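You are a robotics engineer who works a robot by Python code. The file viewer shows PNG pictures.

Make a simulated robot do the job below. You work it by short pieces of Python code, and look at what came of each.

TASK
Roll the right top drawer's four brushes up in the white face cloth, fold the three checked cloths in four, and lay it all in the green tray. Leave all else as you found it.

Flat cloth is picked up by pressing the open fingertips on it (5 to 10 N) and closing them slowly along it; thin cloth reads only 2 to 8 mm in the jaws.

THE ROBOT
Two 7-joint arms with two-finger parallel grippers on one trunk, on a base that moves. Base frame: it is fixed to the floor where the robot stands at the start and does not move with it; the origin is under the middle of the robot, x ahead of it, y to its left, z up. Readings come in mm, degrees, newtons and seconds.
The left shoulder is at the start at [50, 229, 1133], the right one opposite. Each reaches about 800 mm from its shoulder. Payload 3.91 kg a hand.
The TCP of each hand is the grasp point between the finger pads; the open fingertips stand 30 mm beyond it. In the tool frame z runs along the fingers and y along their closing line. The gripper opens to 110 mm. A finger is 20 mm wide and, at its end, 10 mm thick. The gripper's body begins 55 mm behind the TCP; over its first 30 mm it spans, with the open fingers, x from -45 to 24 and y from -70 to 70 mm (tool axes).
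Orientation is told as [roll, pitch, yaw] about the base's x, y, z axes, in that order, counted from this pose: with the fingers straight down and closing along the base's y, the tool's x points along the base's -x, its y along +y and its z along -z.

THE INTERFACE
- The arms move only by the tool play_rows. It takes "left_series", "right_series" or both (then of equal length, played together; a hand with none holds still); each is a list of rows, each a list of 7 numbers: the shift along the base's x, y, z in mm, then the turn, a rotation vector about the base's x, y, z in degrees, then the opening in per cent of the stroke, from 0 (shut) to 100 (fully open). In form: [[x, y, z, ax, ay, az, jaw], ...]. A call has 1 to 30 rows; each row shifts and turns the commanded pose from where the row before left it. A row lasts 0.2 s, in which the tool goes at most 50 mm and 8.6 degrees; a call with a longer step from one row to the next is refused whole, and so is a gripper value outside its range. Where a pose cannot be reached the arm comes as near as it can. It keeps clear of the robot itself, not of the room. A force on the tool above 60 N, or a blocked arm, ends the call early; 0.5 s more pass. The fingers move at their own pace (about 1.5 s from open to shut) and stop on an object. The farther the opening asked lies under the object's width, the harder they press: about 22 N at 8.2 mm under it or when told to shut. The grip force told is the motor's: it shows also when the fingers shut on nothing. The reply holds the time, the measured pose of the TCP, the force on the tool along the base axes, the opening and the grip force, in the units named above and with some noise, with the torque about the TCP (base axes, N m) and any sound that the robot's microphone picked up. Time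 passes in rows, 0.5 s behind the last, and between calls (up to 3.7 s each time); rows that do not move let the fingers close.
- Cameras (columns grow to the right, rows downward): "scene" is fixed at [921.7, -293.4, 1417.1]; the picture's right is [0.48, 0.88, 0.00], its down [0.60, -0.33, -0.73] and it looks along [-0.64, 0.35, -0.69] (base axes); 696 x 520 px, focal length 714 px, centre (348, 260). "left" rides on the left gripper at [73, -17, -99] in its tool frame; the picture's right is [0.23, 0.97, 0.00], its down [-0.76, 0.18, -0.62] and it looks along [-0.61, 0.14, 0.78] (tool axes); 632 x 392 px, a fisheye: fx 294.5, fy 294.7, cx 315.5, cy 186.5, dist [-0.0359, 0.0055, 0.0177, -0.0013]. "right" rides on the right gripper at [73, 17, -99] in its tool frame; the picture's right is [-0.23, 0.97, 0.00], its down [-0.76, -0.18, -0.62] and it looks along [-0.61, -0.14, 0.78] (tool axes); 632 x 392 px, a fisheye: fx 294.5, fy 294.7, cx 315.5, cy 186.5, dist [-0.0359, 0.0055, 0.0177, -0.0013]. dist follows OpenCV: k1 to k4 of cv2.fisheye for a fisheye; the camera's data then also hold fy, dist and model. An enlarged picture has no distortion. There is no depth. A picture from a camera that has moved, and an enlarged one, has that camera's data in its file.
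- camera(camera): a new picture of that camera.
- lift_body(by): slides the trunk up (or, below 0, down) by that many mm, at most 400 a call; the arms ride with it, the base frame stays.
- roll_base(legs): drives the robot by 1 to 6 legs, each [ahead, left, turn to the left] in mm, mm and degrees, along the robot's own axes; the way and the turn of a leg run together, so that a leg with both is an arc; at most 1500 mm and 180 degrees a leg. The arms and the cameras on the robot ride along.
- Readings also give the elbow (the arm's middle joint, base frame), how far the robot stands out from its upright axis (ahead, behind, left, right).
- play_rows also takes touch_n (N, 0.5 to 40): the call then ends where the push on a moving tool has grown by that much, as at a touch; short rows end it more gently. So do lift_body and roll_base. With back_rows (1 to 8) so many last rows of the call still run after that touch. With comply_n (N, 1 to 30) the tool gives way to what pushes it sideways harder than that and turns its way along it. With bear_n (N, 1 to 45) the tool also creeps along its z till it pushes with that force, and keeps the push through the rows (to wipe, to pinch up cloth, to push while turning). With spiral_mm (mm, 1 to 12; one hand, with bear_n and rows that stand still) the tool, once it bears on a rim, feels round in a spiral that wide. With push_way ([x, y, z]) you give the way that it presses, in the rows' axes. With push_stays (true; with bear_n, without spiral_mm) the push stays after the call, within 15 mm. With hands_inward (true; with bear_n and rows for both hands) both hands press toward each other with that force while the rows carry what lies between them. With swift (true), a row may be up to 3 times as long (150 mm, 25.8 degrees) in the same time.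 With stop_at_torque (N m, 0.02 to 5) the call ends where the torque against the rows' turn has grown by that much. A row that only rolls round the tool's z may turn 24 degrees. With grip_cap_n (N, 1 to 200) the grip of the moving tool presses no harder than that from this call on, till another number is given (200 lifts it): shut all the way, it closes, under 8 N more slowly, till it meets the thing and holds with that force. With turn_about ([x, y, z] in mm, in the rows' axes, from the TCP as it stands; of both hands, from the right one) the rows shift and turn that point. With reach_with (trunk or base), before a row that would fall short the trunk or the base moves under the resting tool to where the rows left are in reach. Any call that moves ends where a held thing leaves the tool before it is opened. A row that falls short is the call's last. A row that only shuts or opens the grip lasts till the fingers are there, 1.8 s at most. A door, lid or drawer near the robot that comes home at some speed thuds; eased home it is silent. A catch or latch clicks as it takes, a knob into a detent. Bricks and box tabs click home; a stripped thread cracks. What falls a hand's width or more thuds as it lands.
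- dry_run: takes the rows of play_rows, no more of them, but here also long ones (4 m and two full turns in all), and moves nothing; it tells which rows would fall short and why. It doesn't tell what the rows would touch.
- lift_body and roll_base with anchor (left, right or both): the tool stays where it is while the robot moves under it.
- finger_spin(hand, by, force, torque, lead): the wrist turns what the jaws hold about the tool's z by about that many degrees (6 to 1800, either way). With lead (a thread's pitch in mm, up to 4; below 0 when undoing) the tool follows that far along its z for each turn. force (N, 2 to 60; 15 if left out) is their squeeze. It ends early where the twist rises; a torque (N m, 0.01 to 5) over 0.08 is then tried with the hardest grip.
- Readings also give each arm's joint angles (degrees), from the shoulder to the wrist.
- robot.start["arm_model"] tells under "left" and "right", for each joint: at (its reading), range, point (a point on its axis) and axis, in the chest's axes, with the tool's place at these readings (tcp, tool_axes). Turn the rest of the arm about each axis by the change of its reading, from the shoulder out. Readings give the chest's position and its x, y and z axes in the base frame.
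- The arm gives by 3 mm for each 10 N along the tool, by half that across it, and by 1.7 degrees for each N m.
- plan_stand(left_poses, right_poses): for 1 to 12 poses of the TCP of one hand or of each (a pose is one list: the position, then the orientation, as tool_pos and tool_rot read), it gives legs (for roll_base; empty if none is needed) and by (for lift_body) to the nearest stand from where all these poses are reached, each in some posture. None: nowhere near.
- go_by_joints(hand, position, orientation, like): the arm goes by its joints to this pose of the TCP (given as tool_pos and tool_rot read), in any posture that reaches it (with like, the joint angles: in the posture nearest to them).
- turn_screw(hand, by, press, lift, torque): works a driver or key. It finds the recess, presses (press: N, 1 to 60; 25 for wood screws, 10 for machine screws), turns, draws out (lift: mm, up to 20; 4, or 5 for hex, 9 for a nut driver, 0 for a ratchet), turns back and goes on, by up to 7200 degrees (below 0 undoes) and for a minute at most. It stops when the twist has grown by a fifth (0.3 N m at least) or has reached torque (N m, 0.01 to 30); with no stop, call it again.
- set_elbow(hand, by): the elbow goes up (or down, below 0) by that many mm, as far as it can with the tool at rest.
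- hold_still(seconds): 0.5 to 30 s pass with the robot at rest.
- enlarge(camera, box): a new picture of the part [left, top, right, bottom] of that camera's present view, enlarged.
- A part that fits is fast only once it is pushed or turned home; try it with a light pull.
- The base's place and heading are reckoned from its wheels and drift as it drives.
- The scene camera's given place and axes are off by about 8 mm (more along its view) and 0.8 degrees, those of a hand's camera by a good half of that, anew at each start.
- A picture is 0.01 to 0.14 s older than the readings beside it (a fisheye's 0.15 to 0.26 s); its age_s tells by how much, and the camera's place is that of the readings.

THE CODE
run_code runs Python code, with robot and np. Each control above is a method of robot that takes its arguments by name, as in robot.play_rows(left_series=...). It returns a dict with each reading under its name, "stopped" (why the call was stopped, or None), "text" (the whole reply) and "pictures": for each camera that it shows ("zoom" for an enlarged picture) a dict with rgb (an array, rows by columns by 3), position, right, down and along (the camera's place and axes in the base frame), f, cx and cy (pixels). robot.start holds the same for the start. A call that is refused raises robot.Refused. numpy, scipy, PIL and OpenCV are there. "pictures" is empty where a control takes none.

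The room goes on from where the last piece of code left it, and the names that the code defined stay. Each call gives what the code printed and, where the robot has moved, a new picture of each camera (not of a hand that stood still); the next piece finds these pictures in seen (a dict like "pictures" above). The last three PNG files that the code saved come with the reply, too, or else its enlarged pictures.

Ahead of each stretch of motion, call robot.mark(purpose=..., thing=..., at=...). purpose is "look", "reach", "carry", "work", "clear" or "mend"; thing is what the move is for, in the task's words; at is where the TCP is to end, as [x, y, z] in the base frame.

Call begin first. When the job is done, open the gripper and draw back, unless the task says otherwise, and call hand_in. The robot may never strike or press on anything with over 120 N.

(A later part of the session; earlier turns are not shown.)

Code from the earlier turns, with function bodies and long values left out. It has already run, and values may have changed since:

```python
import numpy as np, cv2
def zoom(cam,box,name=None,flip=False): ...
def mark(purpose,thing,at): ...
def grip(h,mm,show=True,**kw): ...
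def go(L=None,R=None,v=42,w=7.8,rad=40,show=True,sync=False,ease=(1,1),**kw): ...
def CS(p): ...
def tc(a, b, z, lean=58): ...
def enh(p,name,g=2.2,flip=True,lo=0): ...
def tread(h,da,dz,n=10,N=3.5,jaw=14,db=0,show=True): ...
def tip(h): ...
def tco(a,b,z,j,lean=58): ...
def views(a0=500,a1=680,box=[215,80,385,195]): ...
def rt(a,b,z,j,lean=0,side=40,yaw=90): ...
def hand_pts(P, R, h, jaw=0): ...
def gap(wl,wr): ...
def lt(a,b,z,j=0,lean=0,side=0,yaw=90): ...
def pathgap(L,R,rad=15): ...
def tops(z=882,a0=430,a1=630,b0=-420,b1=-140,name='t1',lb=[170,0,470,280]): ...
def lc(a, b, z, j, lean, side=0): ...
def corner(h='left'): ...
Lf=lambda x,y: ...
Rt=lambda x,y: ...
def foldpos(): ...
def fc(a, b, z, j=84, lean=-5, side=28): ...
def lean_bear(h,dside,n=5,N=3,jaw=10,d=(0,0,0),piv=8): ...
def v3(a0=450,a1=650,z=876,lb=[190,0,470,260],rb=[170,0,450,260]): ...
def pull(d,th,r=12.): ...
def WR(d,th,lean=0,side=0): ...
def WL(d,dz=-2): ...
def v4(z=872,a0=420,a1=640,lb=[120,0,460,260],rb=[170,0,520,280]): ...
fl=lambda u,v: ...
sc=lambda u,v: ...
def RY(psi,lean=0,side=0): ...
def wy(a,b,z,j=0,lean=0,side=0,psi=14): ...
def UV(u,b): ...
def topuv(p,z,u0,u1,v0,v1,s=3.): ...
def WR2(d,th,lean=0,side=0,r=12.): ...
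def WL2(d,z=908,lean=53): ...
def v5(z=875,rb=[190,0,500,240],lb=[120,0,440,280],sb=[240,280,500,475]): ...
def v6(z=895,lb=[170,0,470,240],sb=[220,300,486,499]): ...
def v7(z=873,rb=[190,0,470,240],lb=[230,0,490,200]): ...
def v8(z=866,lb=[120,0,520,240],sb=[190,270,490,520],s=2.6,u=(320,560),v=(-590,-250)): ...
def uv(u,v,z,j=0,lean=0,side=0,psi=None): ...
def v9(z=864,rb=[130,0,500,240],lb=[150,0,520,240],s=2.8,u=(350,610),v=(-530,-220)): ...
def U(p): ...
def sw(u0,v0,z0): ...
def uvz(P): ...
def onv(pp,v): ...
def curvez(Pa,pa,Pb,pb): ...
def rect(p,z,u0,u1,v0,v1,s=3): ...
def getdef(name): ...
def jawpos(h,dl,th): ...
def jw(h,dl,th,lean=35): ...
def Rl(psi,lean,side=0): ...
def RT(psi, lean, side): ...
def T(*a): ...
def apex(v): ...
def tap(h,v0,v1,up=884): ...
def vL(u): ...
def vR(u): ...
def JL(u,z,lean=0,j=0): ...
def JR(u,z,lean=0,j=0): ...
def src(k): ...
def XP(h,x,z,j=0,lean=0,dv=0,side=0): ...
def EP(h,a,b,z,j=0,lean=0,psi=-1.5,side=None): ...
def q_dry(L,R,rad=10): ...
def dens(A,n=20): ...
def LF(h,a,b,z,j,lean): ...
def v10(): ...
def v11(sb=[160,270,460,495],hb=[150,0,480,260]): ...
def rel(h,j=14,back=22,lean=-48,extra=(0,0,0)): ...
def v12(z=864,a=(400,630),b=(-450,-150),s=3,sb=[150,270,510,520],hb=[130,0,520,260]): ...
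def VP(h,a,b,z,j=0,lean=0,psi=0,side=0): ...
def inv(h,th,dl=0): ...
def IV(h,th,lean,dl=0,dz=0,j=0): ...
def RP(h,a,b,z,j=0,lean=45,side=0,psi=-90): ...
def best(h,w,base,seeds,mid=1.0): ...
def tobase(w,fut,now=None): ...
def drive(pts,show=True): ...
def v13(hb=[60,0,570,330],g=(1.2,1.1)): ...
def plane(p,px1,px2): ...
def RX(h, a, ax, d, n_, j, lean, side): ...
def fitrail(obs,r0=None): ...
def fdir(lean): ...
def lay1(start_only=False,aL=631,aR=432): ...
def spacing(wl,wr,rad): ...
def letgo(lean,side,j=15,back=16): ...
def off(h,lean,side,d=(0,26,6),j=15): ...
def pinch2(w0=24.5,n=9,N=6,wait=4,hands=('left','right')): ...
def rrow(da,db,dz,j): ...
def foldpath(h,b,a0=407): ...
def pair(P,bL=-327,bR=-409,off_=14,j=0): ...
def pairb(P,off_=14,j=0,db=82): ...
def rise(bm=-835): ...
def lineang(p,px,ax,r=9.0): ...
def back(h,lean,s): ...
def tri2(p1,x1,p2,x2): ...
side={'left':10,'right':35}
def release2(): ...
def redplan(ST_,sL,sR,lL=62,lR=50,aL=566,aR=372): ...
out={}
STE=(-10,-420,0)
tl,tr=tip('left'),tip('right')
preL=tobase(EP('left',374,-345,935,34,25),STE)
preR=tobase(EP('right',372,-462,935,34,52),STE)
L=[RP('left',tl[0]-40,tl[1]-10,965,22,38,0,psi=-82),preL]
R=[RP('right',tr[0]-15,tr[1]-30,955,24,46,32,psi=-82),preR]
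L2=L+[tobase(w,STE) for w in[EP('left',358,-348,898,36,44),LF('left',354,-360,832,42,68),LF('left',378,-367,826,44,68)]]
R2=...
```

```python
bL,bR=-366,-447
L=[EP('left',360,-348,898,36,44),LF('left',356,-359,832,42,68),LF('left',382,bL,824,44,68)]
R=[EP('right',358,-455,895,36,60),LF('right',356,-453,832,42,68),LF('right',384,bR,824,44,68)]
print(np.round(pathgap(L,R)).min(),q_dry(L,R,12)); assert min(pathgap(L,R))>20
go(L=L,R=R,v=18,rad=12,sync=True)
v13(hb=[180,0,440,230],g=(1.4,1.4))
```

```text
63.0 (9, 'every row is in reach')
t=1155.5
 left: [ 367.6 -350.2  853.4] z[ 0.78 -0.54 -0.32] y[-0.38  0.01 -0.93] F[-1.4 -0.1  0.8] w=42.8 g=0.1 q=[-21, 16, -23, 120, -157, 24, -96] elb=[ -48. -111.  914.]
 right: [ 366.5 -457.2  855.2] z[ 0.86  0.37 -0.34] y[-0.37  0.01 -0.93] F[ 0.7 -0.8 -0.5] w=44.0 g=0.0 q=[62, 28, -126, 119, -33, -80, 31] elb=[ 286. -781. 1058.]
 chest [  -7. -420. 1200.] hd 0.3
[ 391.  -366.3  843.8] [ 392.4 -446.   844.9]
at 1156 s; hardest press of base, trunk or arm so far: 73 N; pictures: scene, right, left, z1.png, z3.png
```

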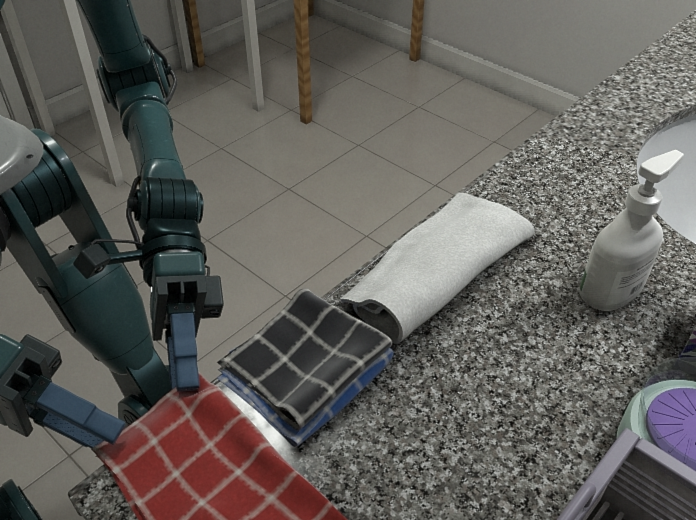

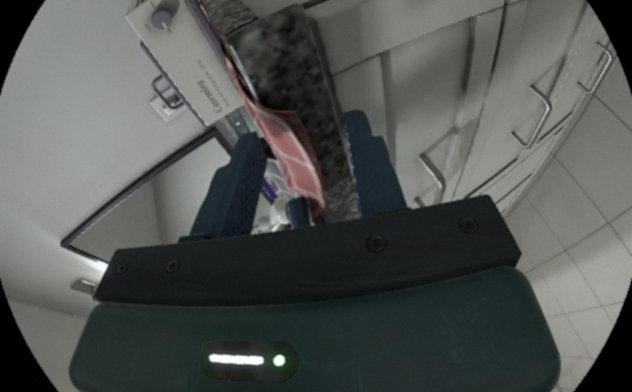

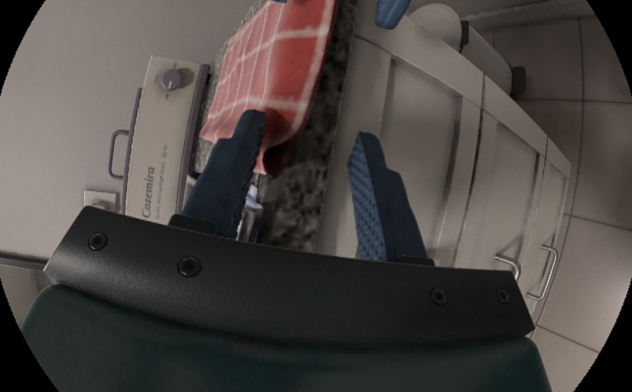

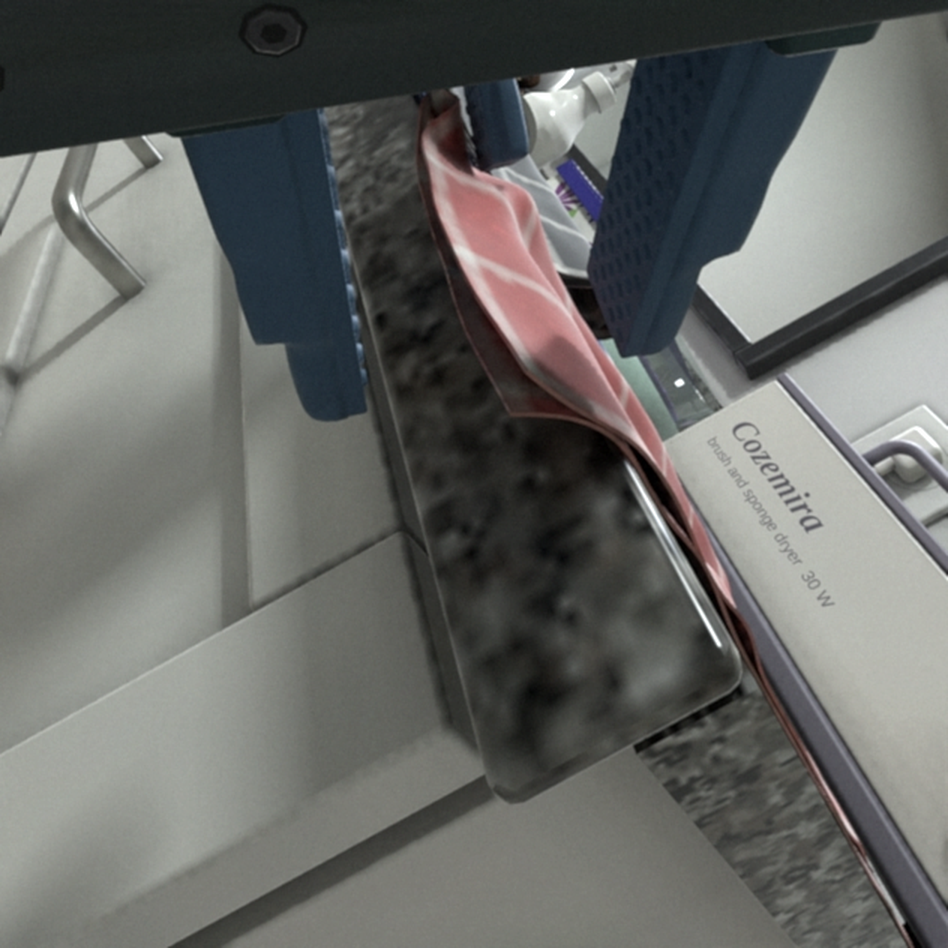

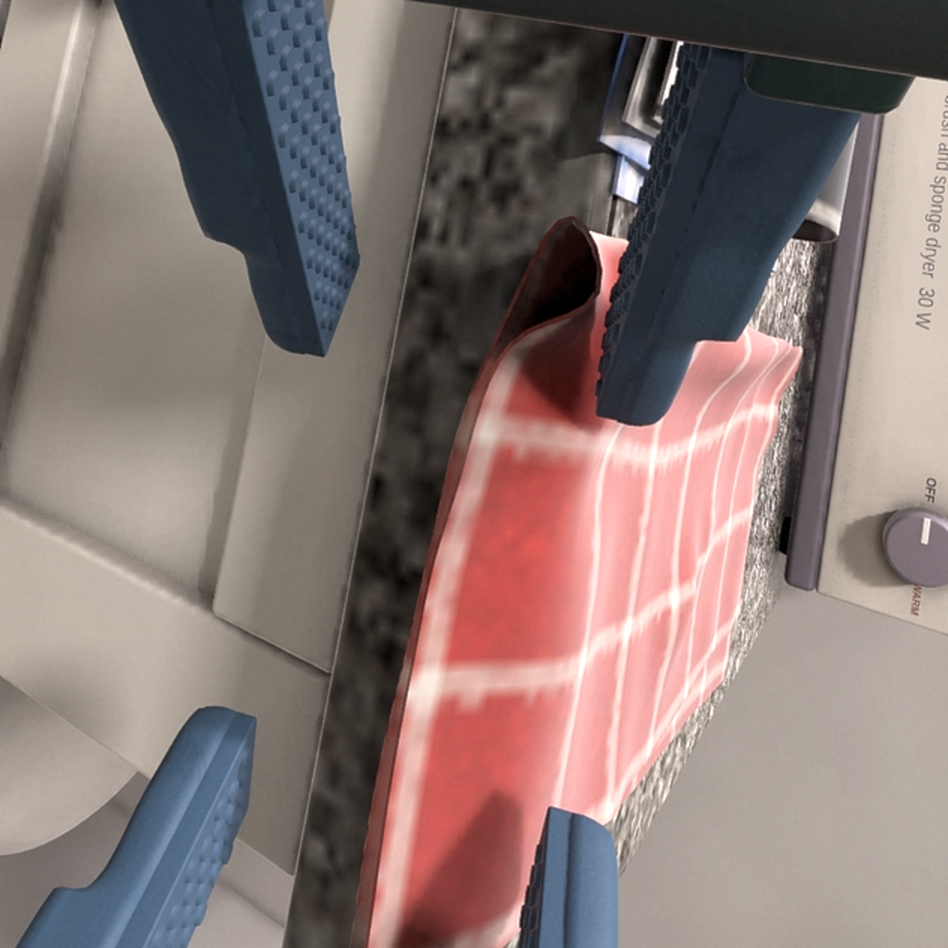

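```python
mark('reach','red checked cloth',(375,-455,883))
L=[LF('left',393,bL,838,42,68),LF('left',395,bL,857,26,68),LF('left',398,bL,869,10,68)]
R=[LF('right',395,bR,832,42,68),LF('right',397,bR,856,24,68),LF('right',399,bR,869,10,68)]
go(L=L,R=R,v=9,rad=6,sync=True,show=False)
grip('both',0)
v13(hb=[180,0,440,230],g=(1.4,1.4)); zoom('scene',[60,320,260,470],'z2');
```

```text
t=1162.6
 left: [ 376.3 -349.2  883.4] z[ 0.78 -0.53 -0.32] y[-0.37  0.01 -0.93] F[-1.4 -0.3  0.7] w=2.4 g=11.3 q=[-21, 10, -18, 124, -152, 33, -105] elb=[ -52. -145.  907.]
 right: [ 375.  -458.   883.6] z[ 0.87  0.36 -0.34] y[-0.37  0.01 -0.93] F[ 1.2 -0.6 -0.5] w=2.2 g=22.1 q=[65, 30, -124, 123, -29, -80, 28] elb=[ 291. -789. 1074.]
 chest [  -7. -420. 1200.] hd 0.3
[ 399.7 -365.2  873.7] [ 401.  -447.1  873.3]
at 1163 s; hardest press of base, trunk or arm so far: 73 N; pictures: scene, right, left, z1.png, z3.png, z2.png
```

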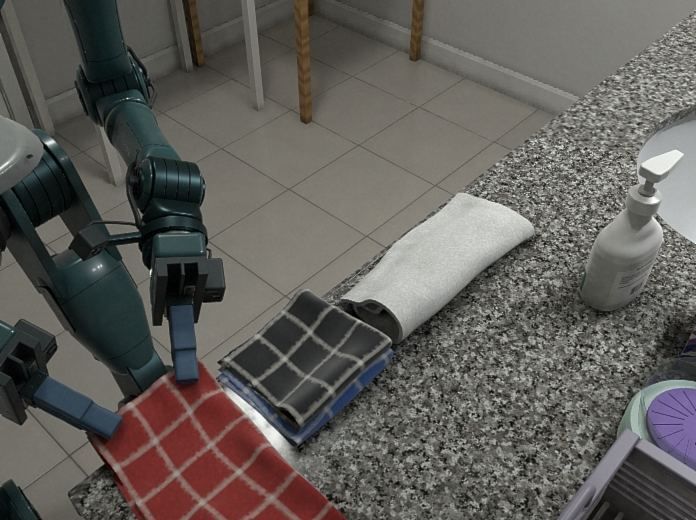

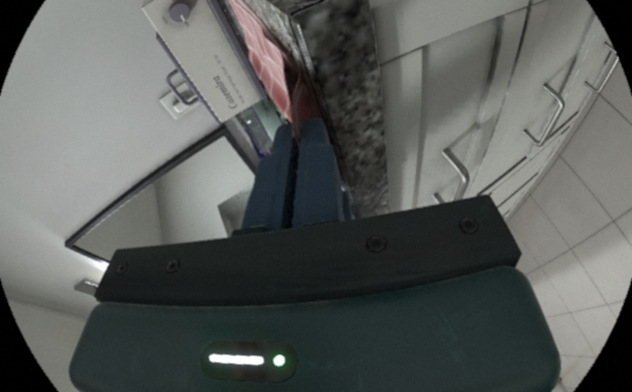

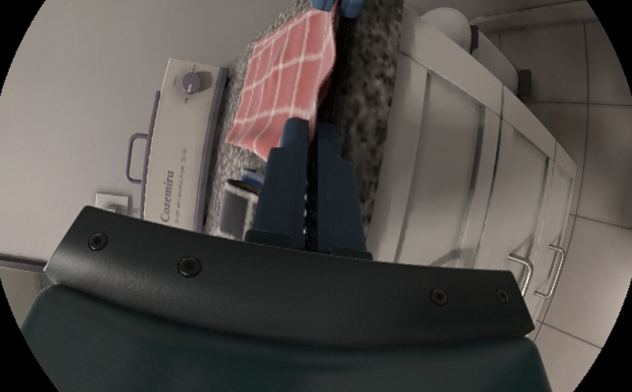

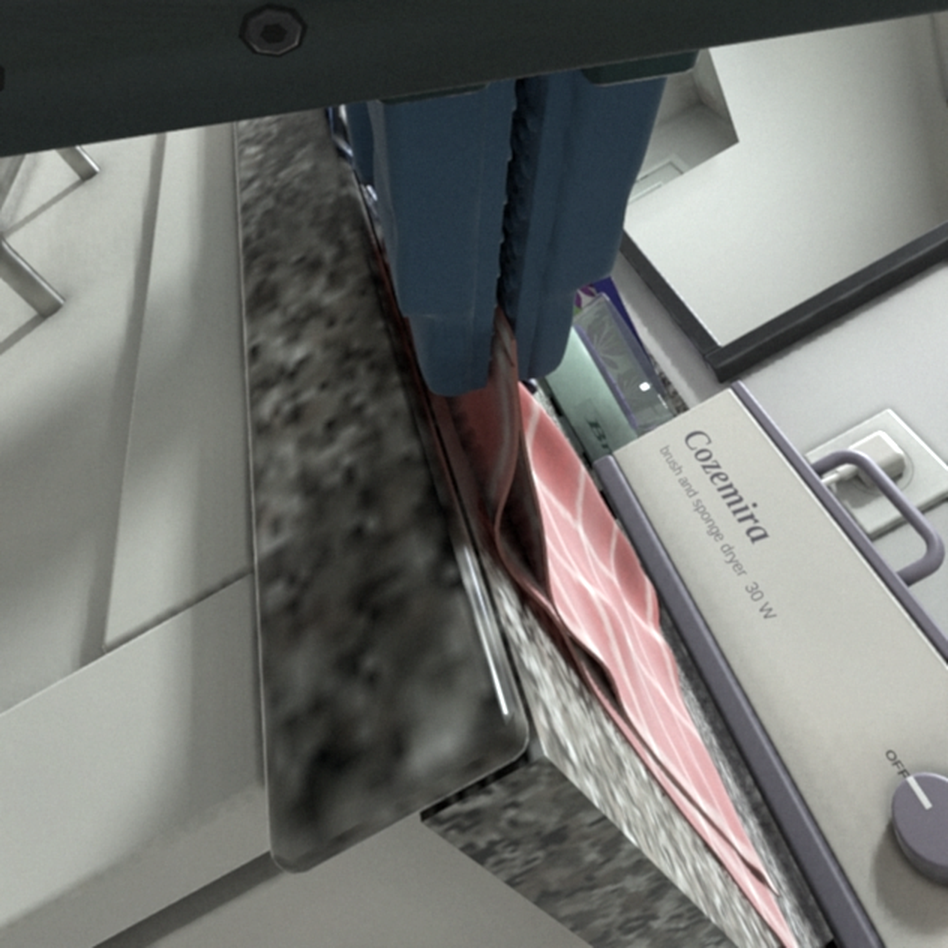

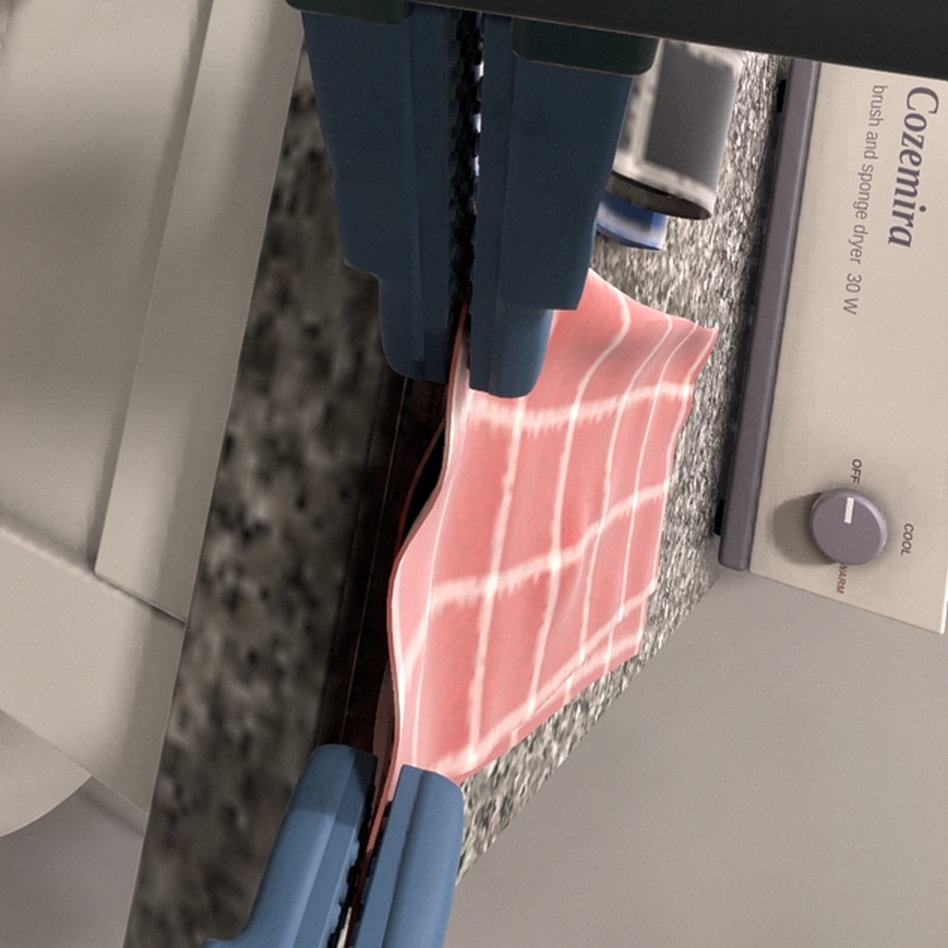

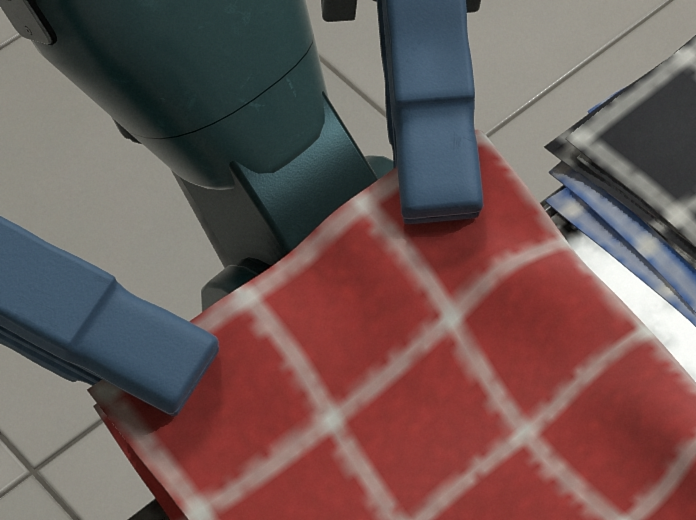

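```python
P=[(400,-365,900,66),(420,-365,990,52),(412,-358,1075,40),(394,-308,1126,30),(376,-243,1122,26),(368,-230,1082,24)]
P2=[(378,-231,1075,27),(408,-232,1074,31),(448,-232,1064,36),(493,-232,1036,42),(530,-231,996,46),(552,-230,984,47)]
L,R=pairb(P+P2,off_=3); print(np.round(pathgap(L,R)).min(),q_dry(L,R,10))
L,R=pairb(P,off_=3)
mark('work','red checked cloth',(358,-323,1105))
go(L=L,R=R,v=24,rad=20,sync=True)
v13(hb=[160,0,560,260],g=(1.3,1.3)); zoom('scene',[50,100,480,420],'z2');
```

```text
64.0 (17, 'every row is in reach')
t=1166.9
 left: [ 357.5 -214.7 1105.4] z[ 0.34 -0.53 -0.78] y[-0.91  0.02 -0.41] F[-1.6 -3.   0.6] w=2.4 g=10.9 q=[30, 49, -3, 135, -94, 98, -42] elb=[ 159.   44. 1036.]
 right: [ 356.6 -322.3 1107. ] z[ 0.39  0.38 -0.84] y[-0.91  0.03 -0.41] F[ 0.6  2.  -0.4] w=2.2 g=22.0 q=[106, 12, -90, 116, 75, -70, 18] elb=[ 340. -690. 1284.]
 chest [  -7. -420. 1200.] hd 0.3
[ 367.6 -230.5 1082. ] [ 368.2 -310.8 1081.8]
at 1168 s; hardest press of base, trunk or arm so far: 73 N; pictures: scene, right, left, z1.png, z3.png, z2.png
```

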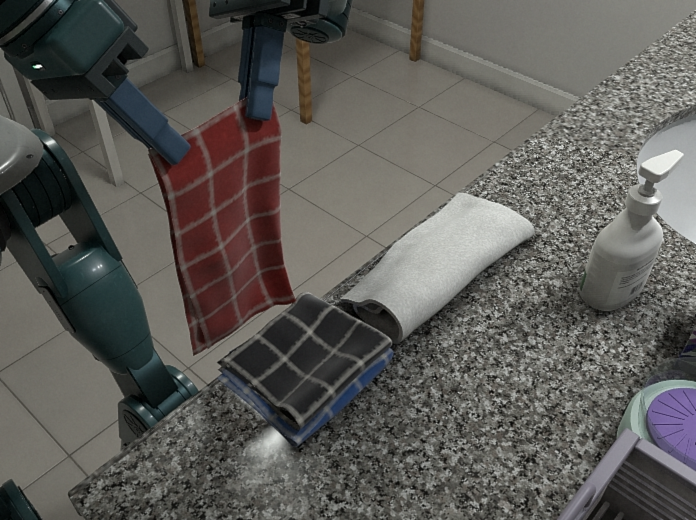

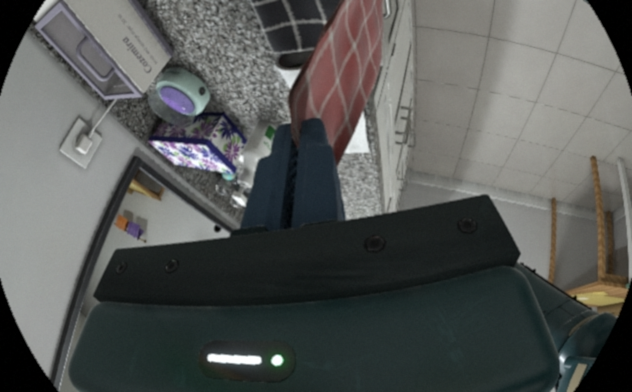

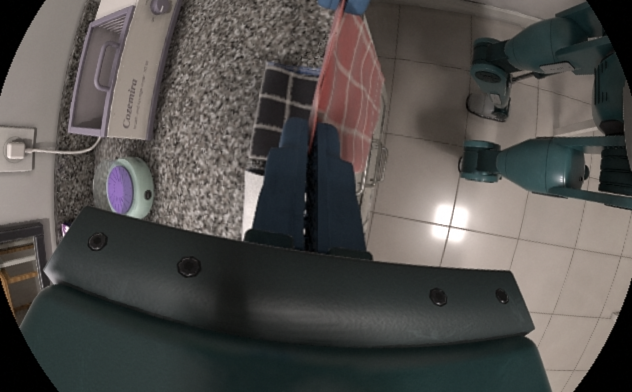

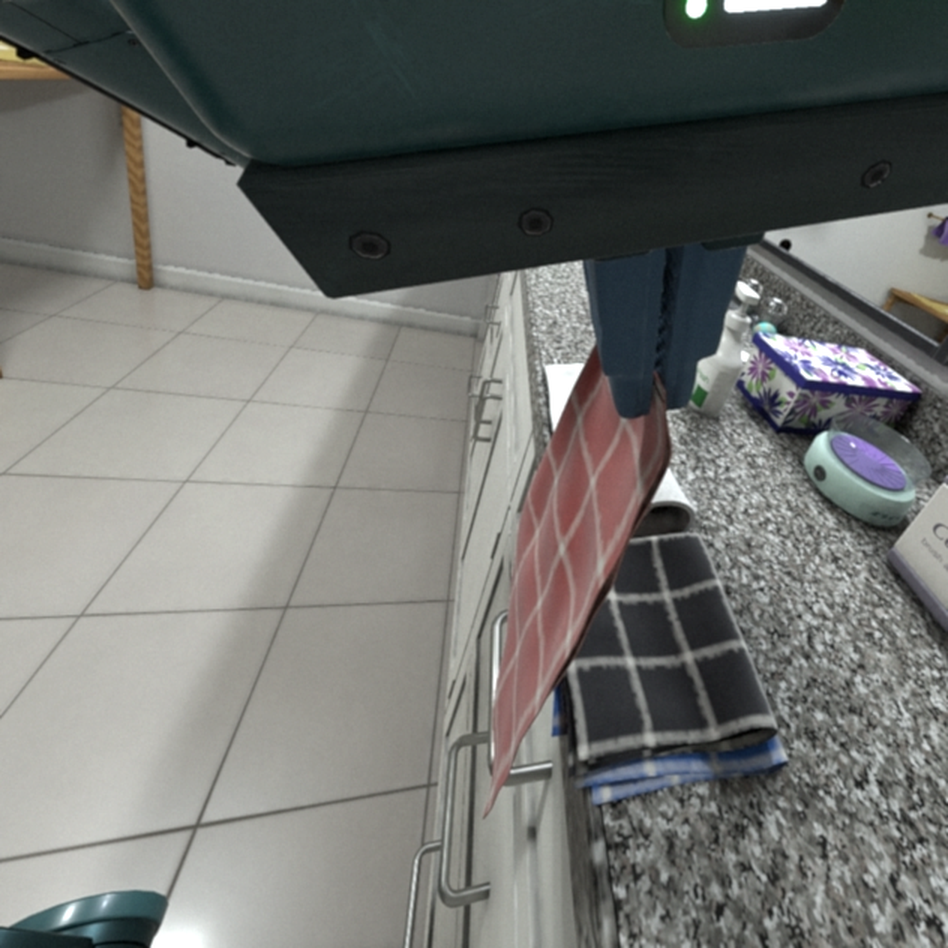

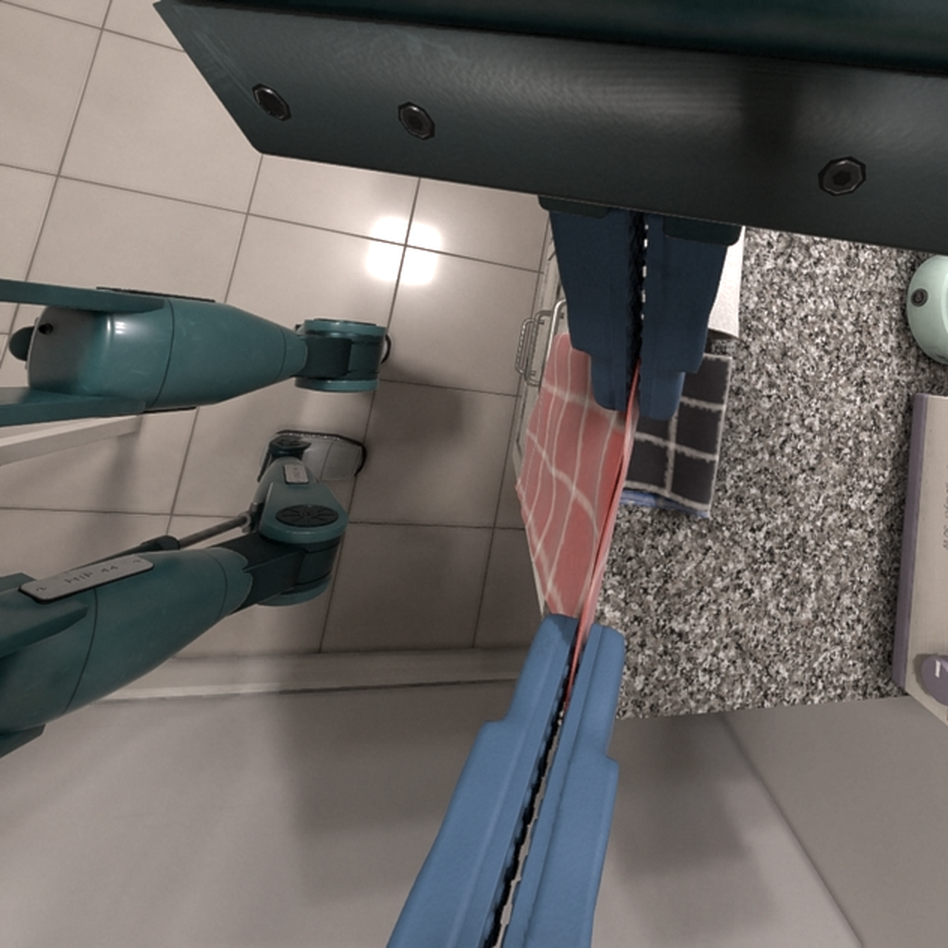

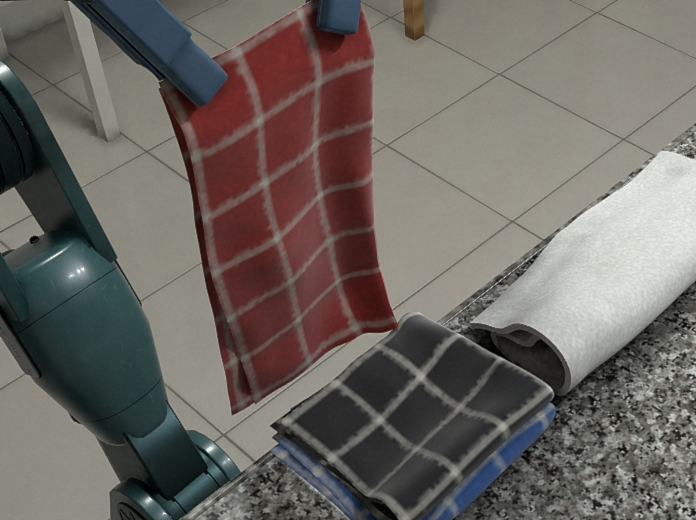

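```python
P2=[(374,-225,1068,26),(408,-226,1069,31),(448,-227,1060,36),(493,-228,1034,42),(530,-229,996,46),(550,-229,984,47)]
L,R=pairb(P2,off_=8,db=79)
mark('work','red checked cloth',(535,-320,1000))
go(L=L,R=R,v=14,rad=12,sync=True)
v12(z=884,a=(360,560),b=(-380,-180),hb=[200,0,620,300])
```

```text
t=1172.0
 left: [ 531.6 -212.9 1002.2] z[ 0.61 -0.53 -0.59] y[-0.69  0.02 -0.73] F[-1.6 -0.2  0.5] w=2.4 g=11.0 q=[26, 39, -18, 108, -119, 64, -77] elb=[166.   0. 990.]
 right: [ 535.1 -320.3  998.1] z[ 0.68  0.37 -0.63] y[-0.69  0.02 -0.73] F[ 0.8 -0.6 -0.2] w=2.2 g=22.3 q=[92, 8, -107, 92, 39, -52, 11] elb=[ 354. -674. 1206.]
 chest [  -7. -420. 1200.] hd 0.3
[ 549.9 -228.7  984.5] [ 555.4 -309.1  979.1]
at 1172 s; hardest press of base, trunk or arm so far: 73 N; pictures: scene, right, left, z1.png, z3.png, t1.png
```

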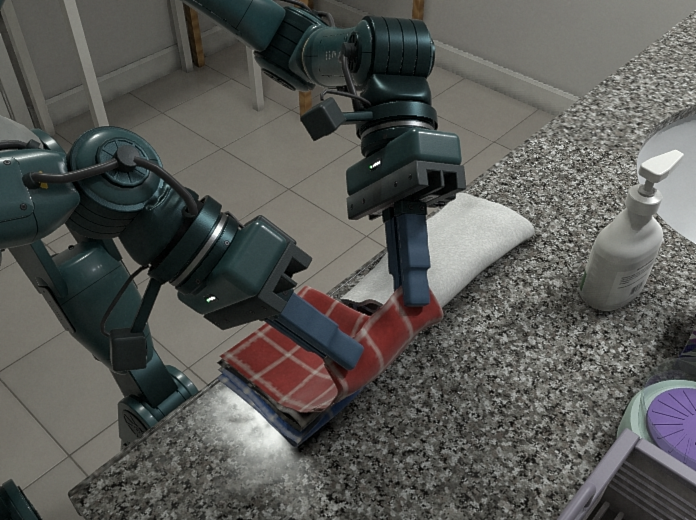

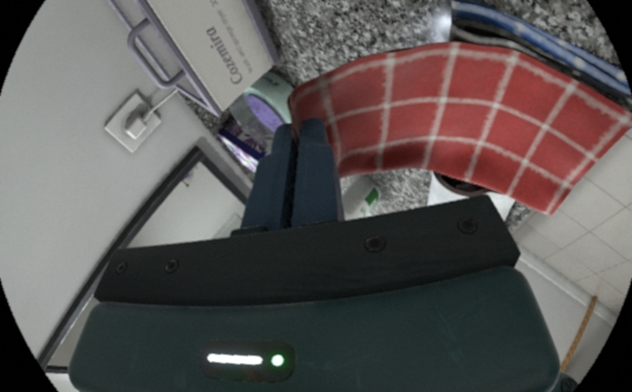

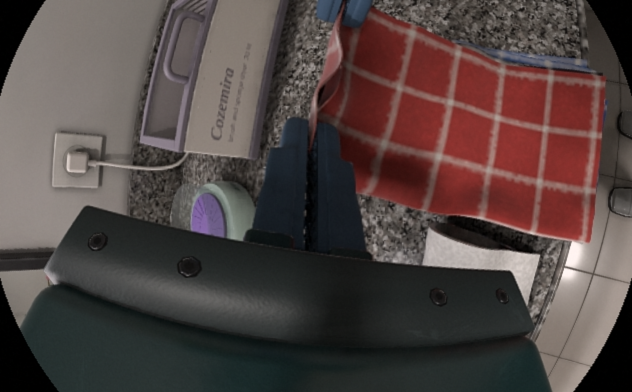

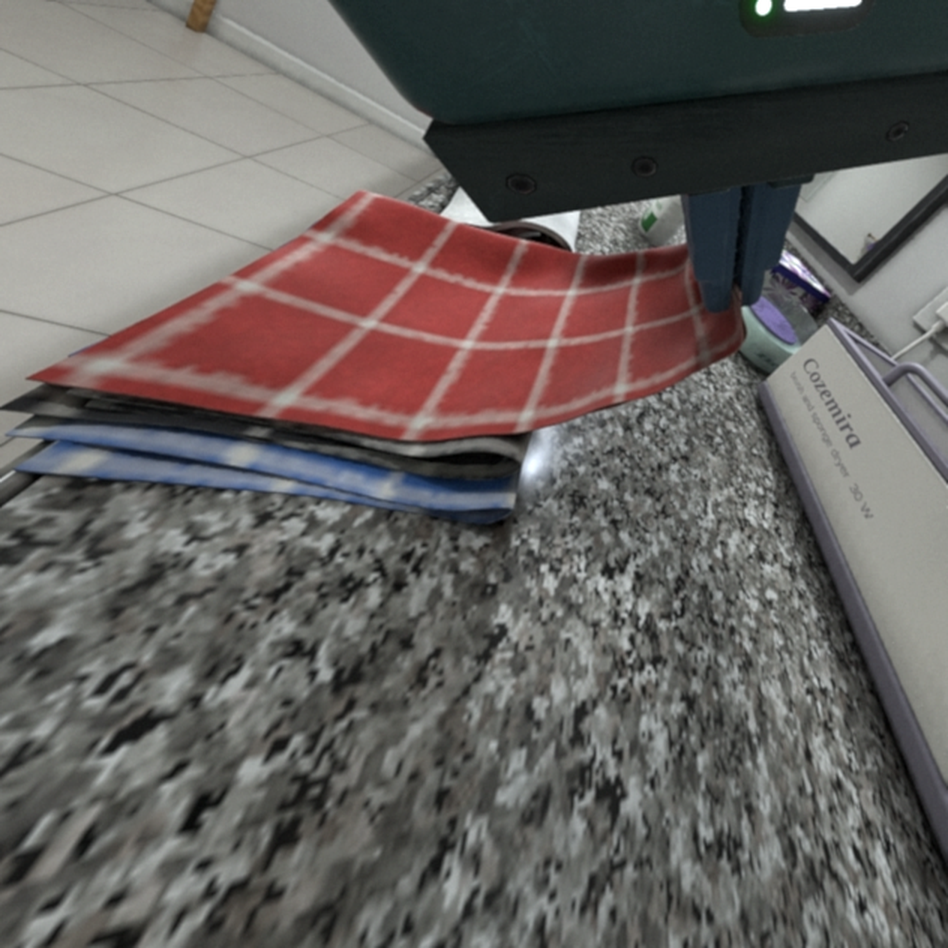

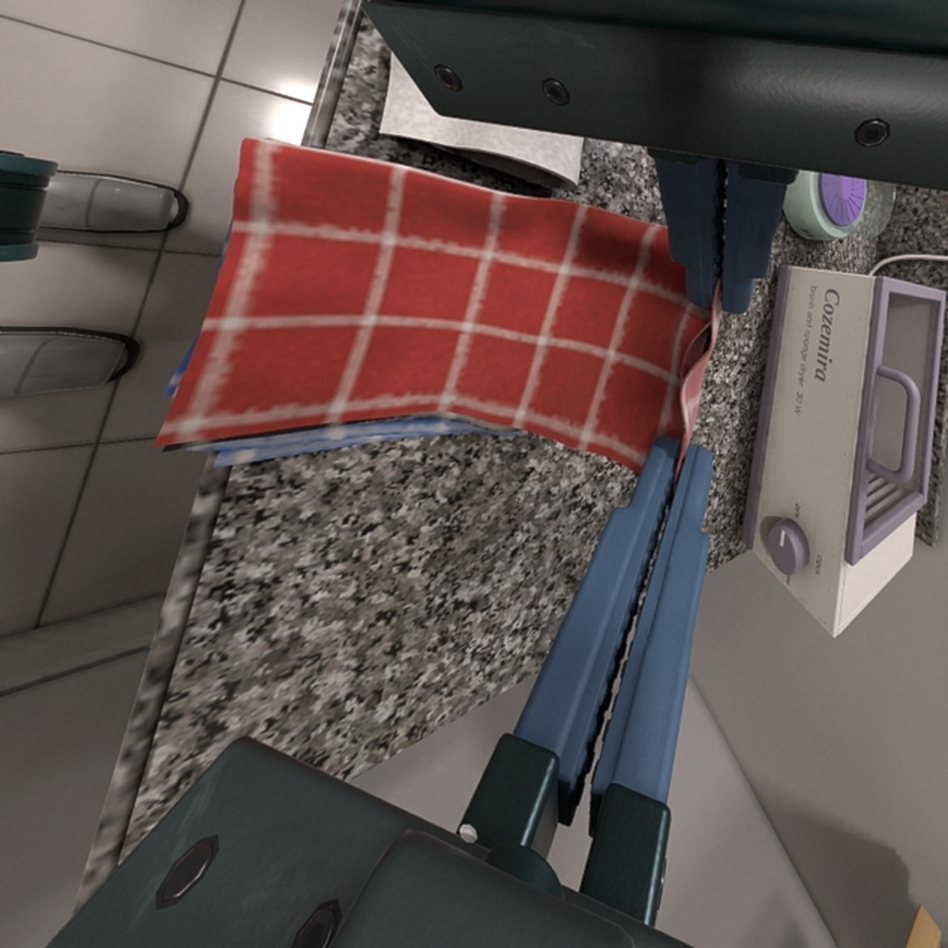

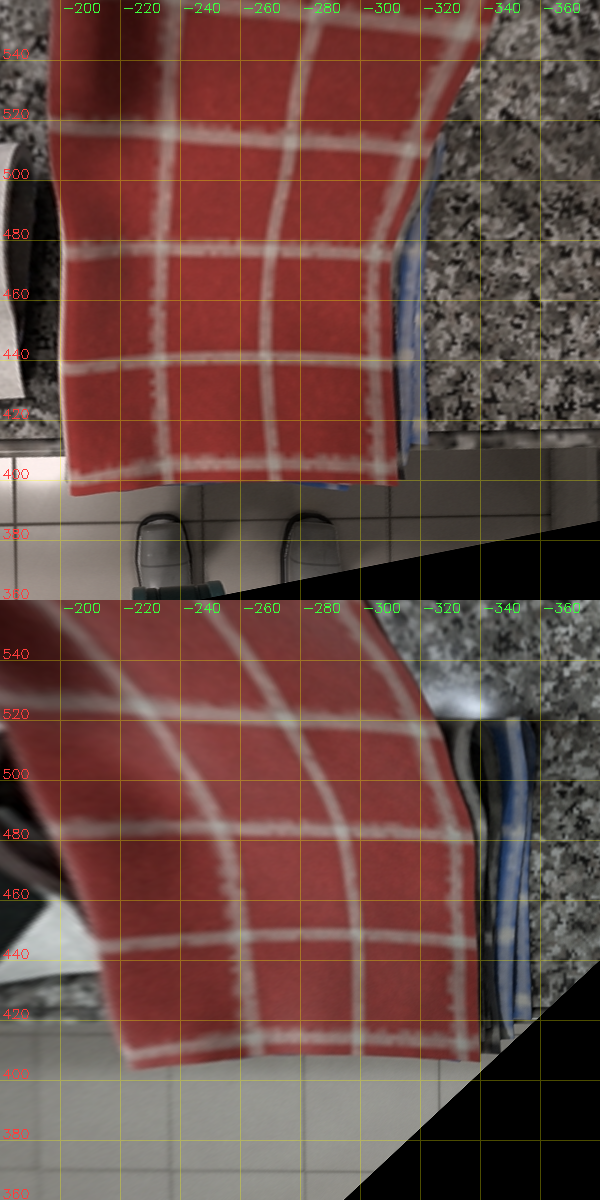

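```python
L,R=pairb([(532,-228,970,48),(490,-226,948,54),(446,-225,926,60),(411,-225,908,66)],off_=4,db=79)
mark('work','red checked cloth',(390,-315,918))
go(L=L,R=R,v=13,rad=15,sync=True)
v13(hb=[140,0,540,280],g=(1.3,1.3)); zoom('scene',[170,230,470,455],'z2');
```

```text
t=1175.5
 left: [ 388.2 -208.8  918.6] z[ 0.77 -0.54 -0.35] y[-0.41  0.01 -0.91] F[-1.4 -0.1  0.8] w=2.4 g=11.1 q=[-23, 44, -5, 128, -126, 24, -95] elb=[-29.  22. 985.]
 right: [ 388.9 -315.8  919.4] z[ 0.85  0.37 -0.37] y[-0.4   0.01 -0.92] F[ 1.2 -0.7 -0.5] w=2.2 g=22.0 q=[77, 0, -122, 110, -3, -86, 34] elb=[ 343. -632. 1118.]
 chest [  -7. -420. 1200.] hd 0.3
[ 411.3 -224.9  908.1] [ 414.4 -304.6  908.3]
at 1175 s; hardest press of base, trunk or arm so far: 73 N; pictures: scene, right, left, z1.png, z3.png, z2.png
```

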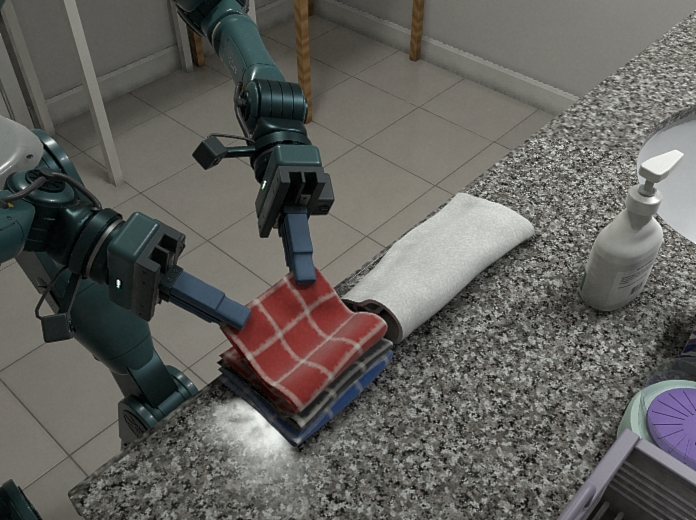

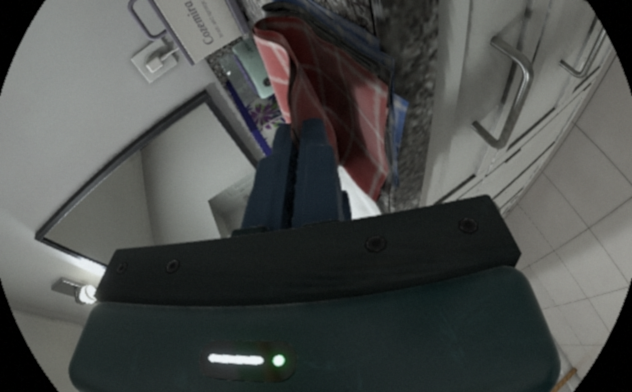

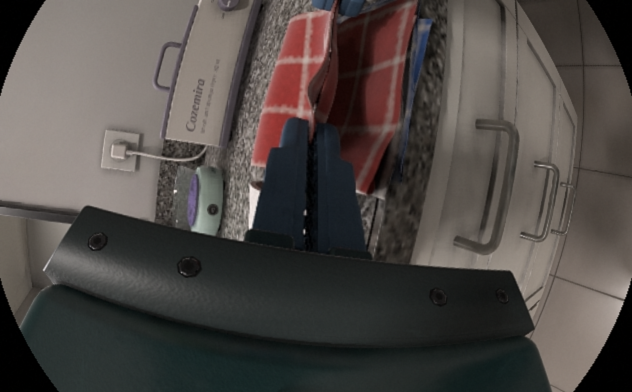

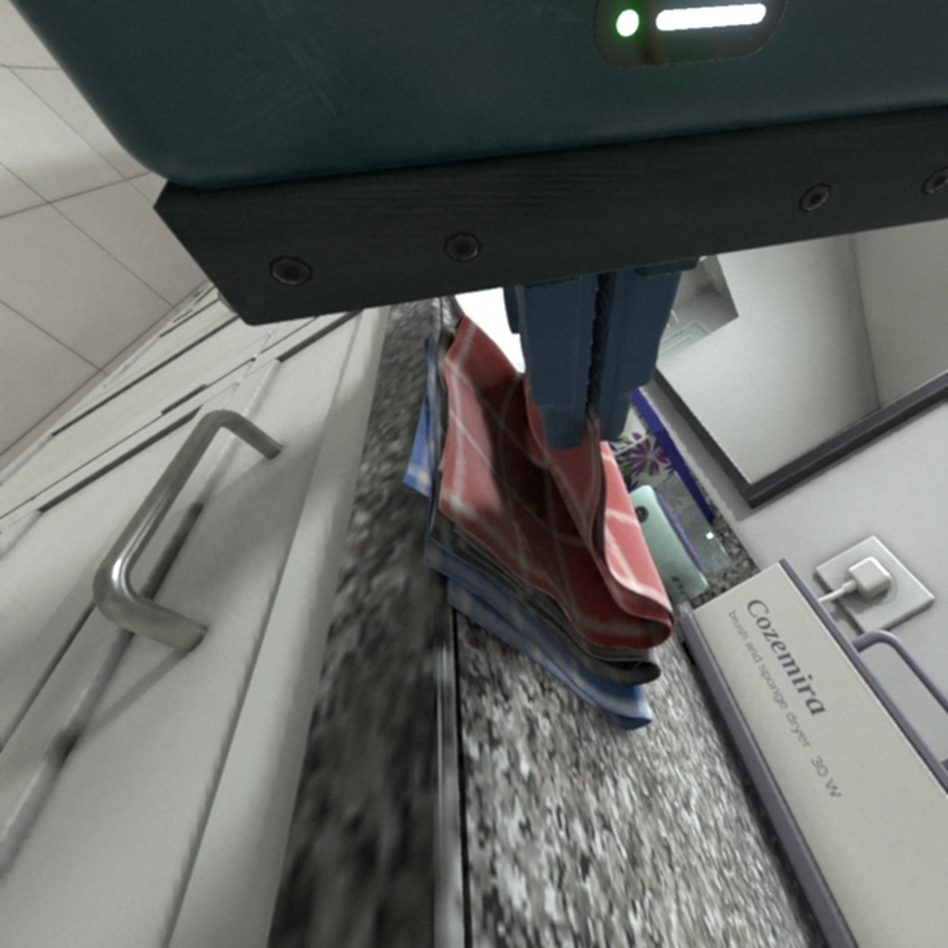

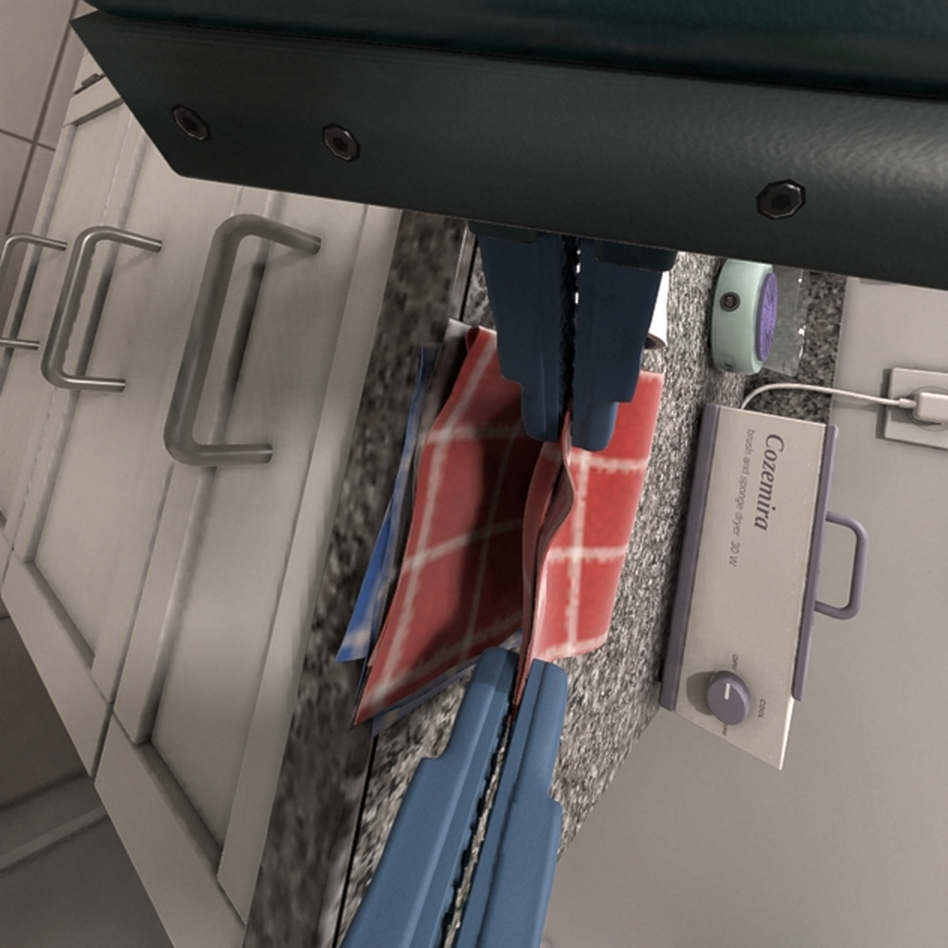

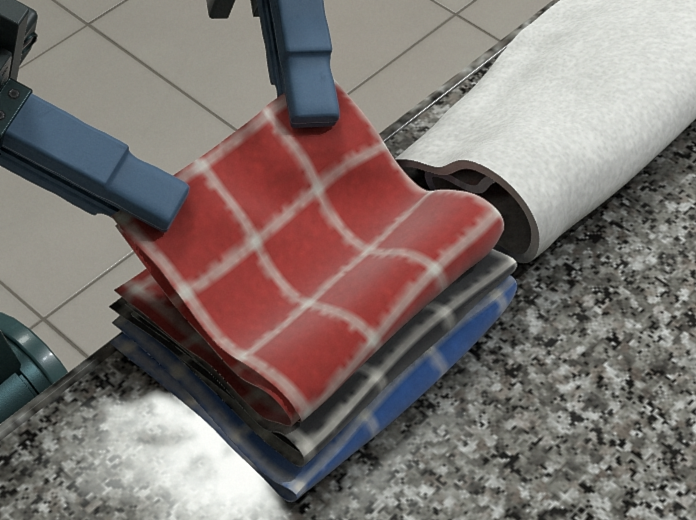

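```python
L,R=pairb([(417,-225,899,66)],off_=4,db=79)
go(L=L,R=R,v=5,sync=True,show=False)
mark('clear','red checked cloth',(350,-328,918))
release2()
v13(hb=[140,0,540,280],g=(1.3,1.3)); zoom('scene',[170,230,470,455],'z2');
```

```text
t=1180.3
 left: [ 358.2 -195.6  915.4] z[ 0.69 -0.53 -0.5 ] y[-0.57  0.02 -0.82] F[-1.5 -0.3  0.7] w=22.4 g=0.0 q=[-29, 47, 2, 132, -124, 34, -87] elb=[ -43.   37. 1007.]
 right: [ 350.1 -326.4  918.9] z[ 0.76  0.37 -0.53] y[-0.57  0.01 -0.82] F[ 0.8 -0.3 -0.6] w=20.9 g=0.1 q=[76, 3, -118, 118, 6, -86, 33] elb=[ 344. -646. 1117.]
 chest [  -7. -420. 1200.] hd 0.3
[ 378.8 -211.5  900.5] [ 373.  -315.2  903.1]
at 1180 s; hardest press of base, trunk or arm so far: 73 N; pictures: scene, right, left, z1.png, z3.png, z2.png
```

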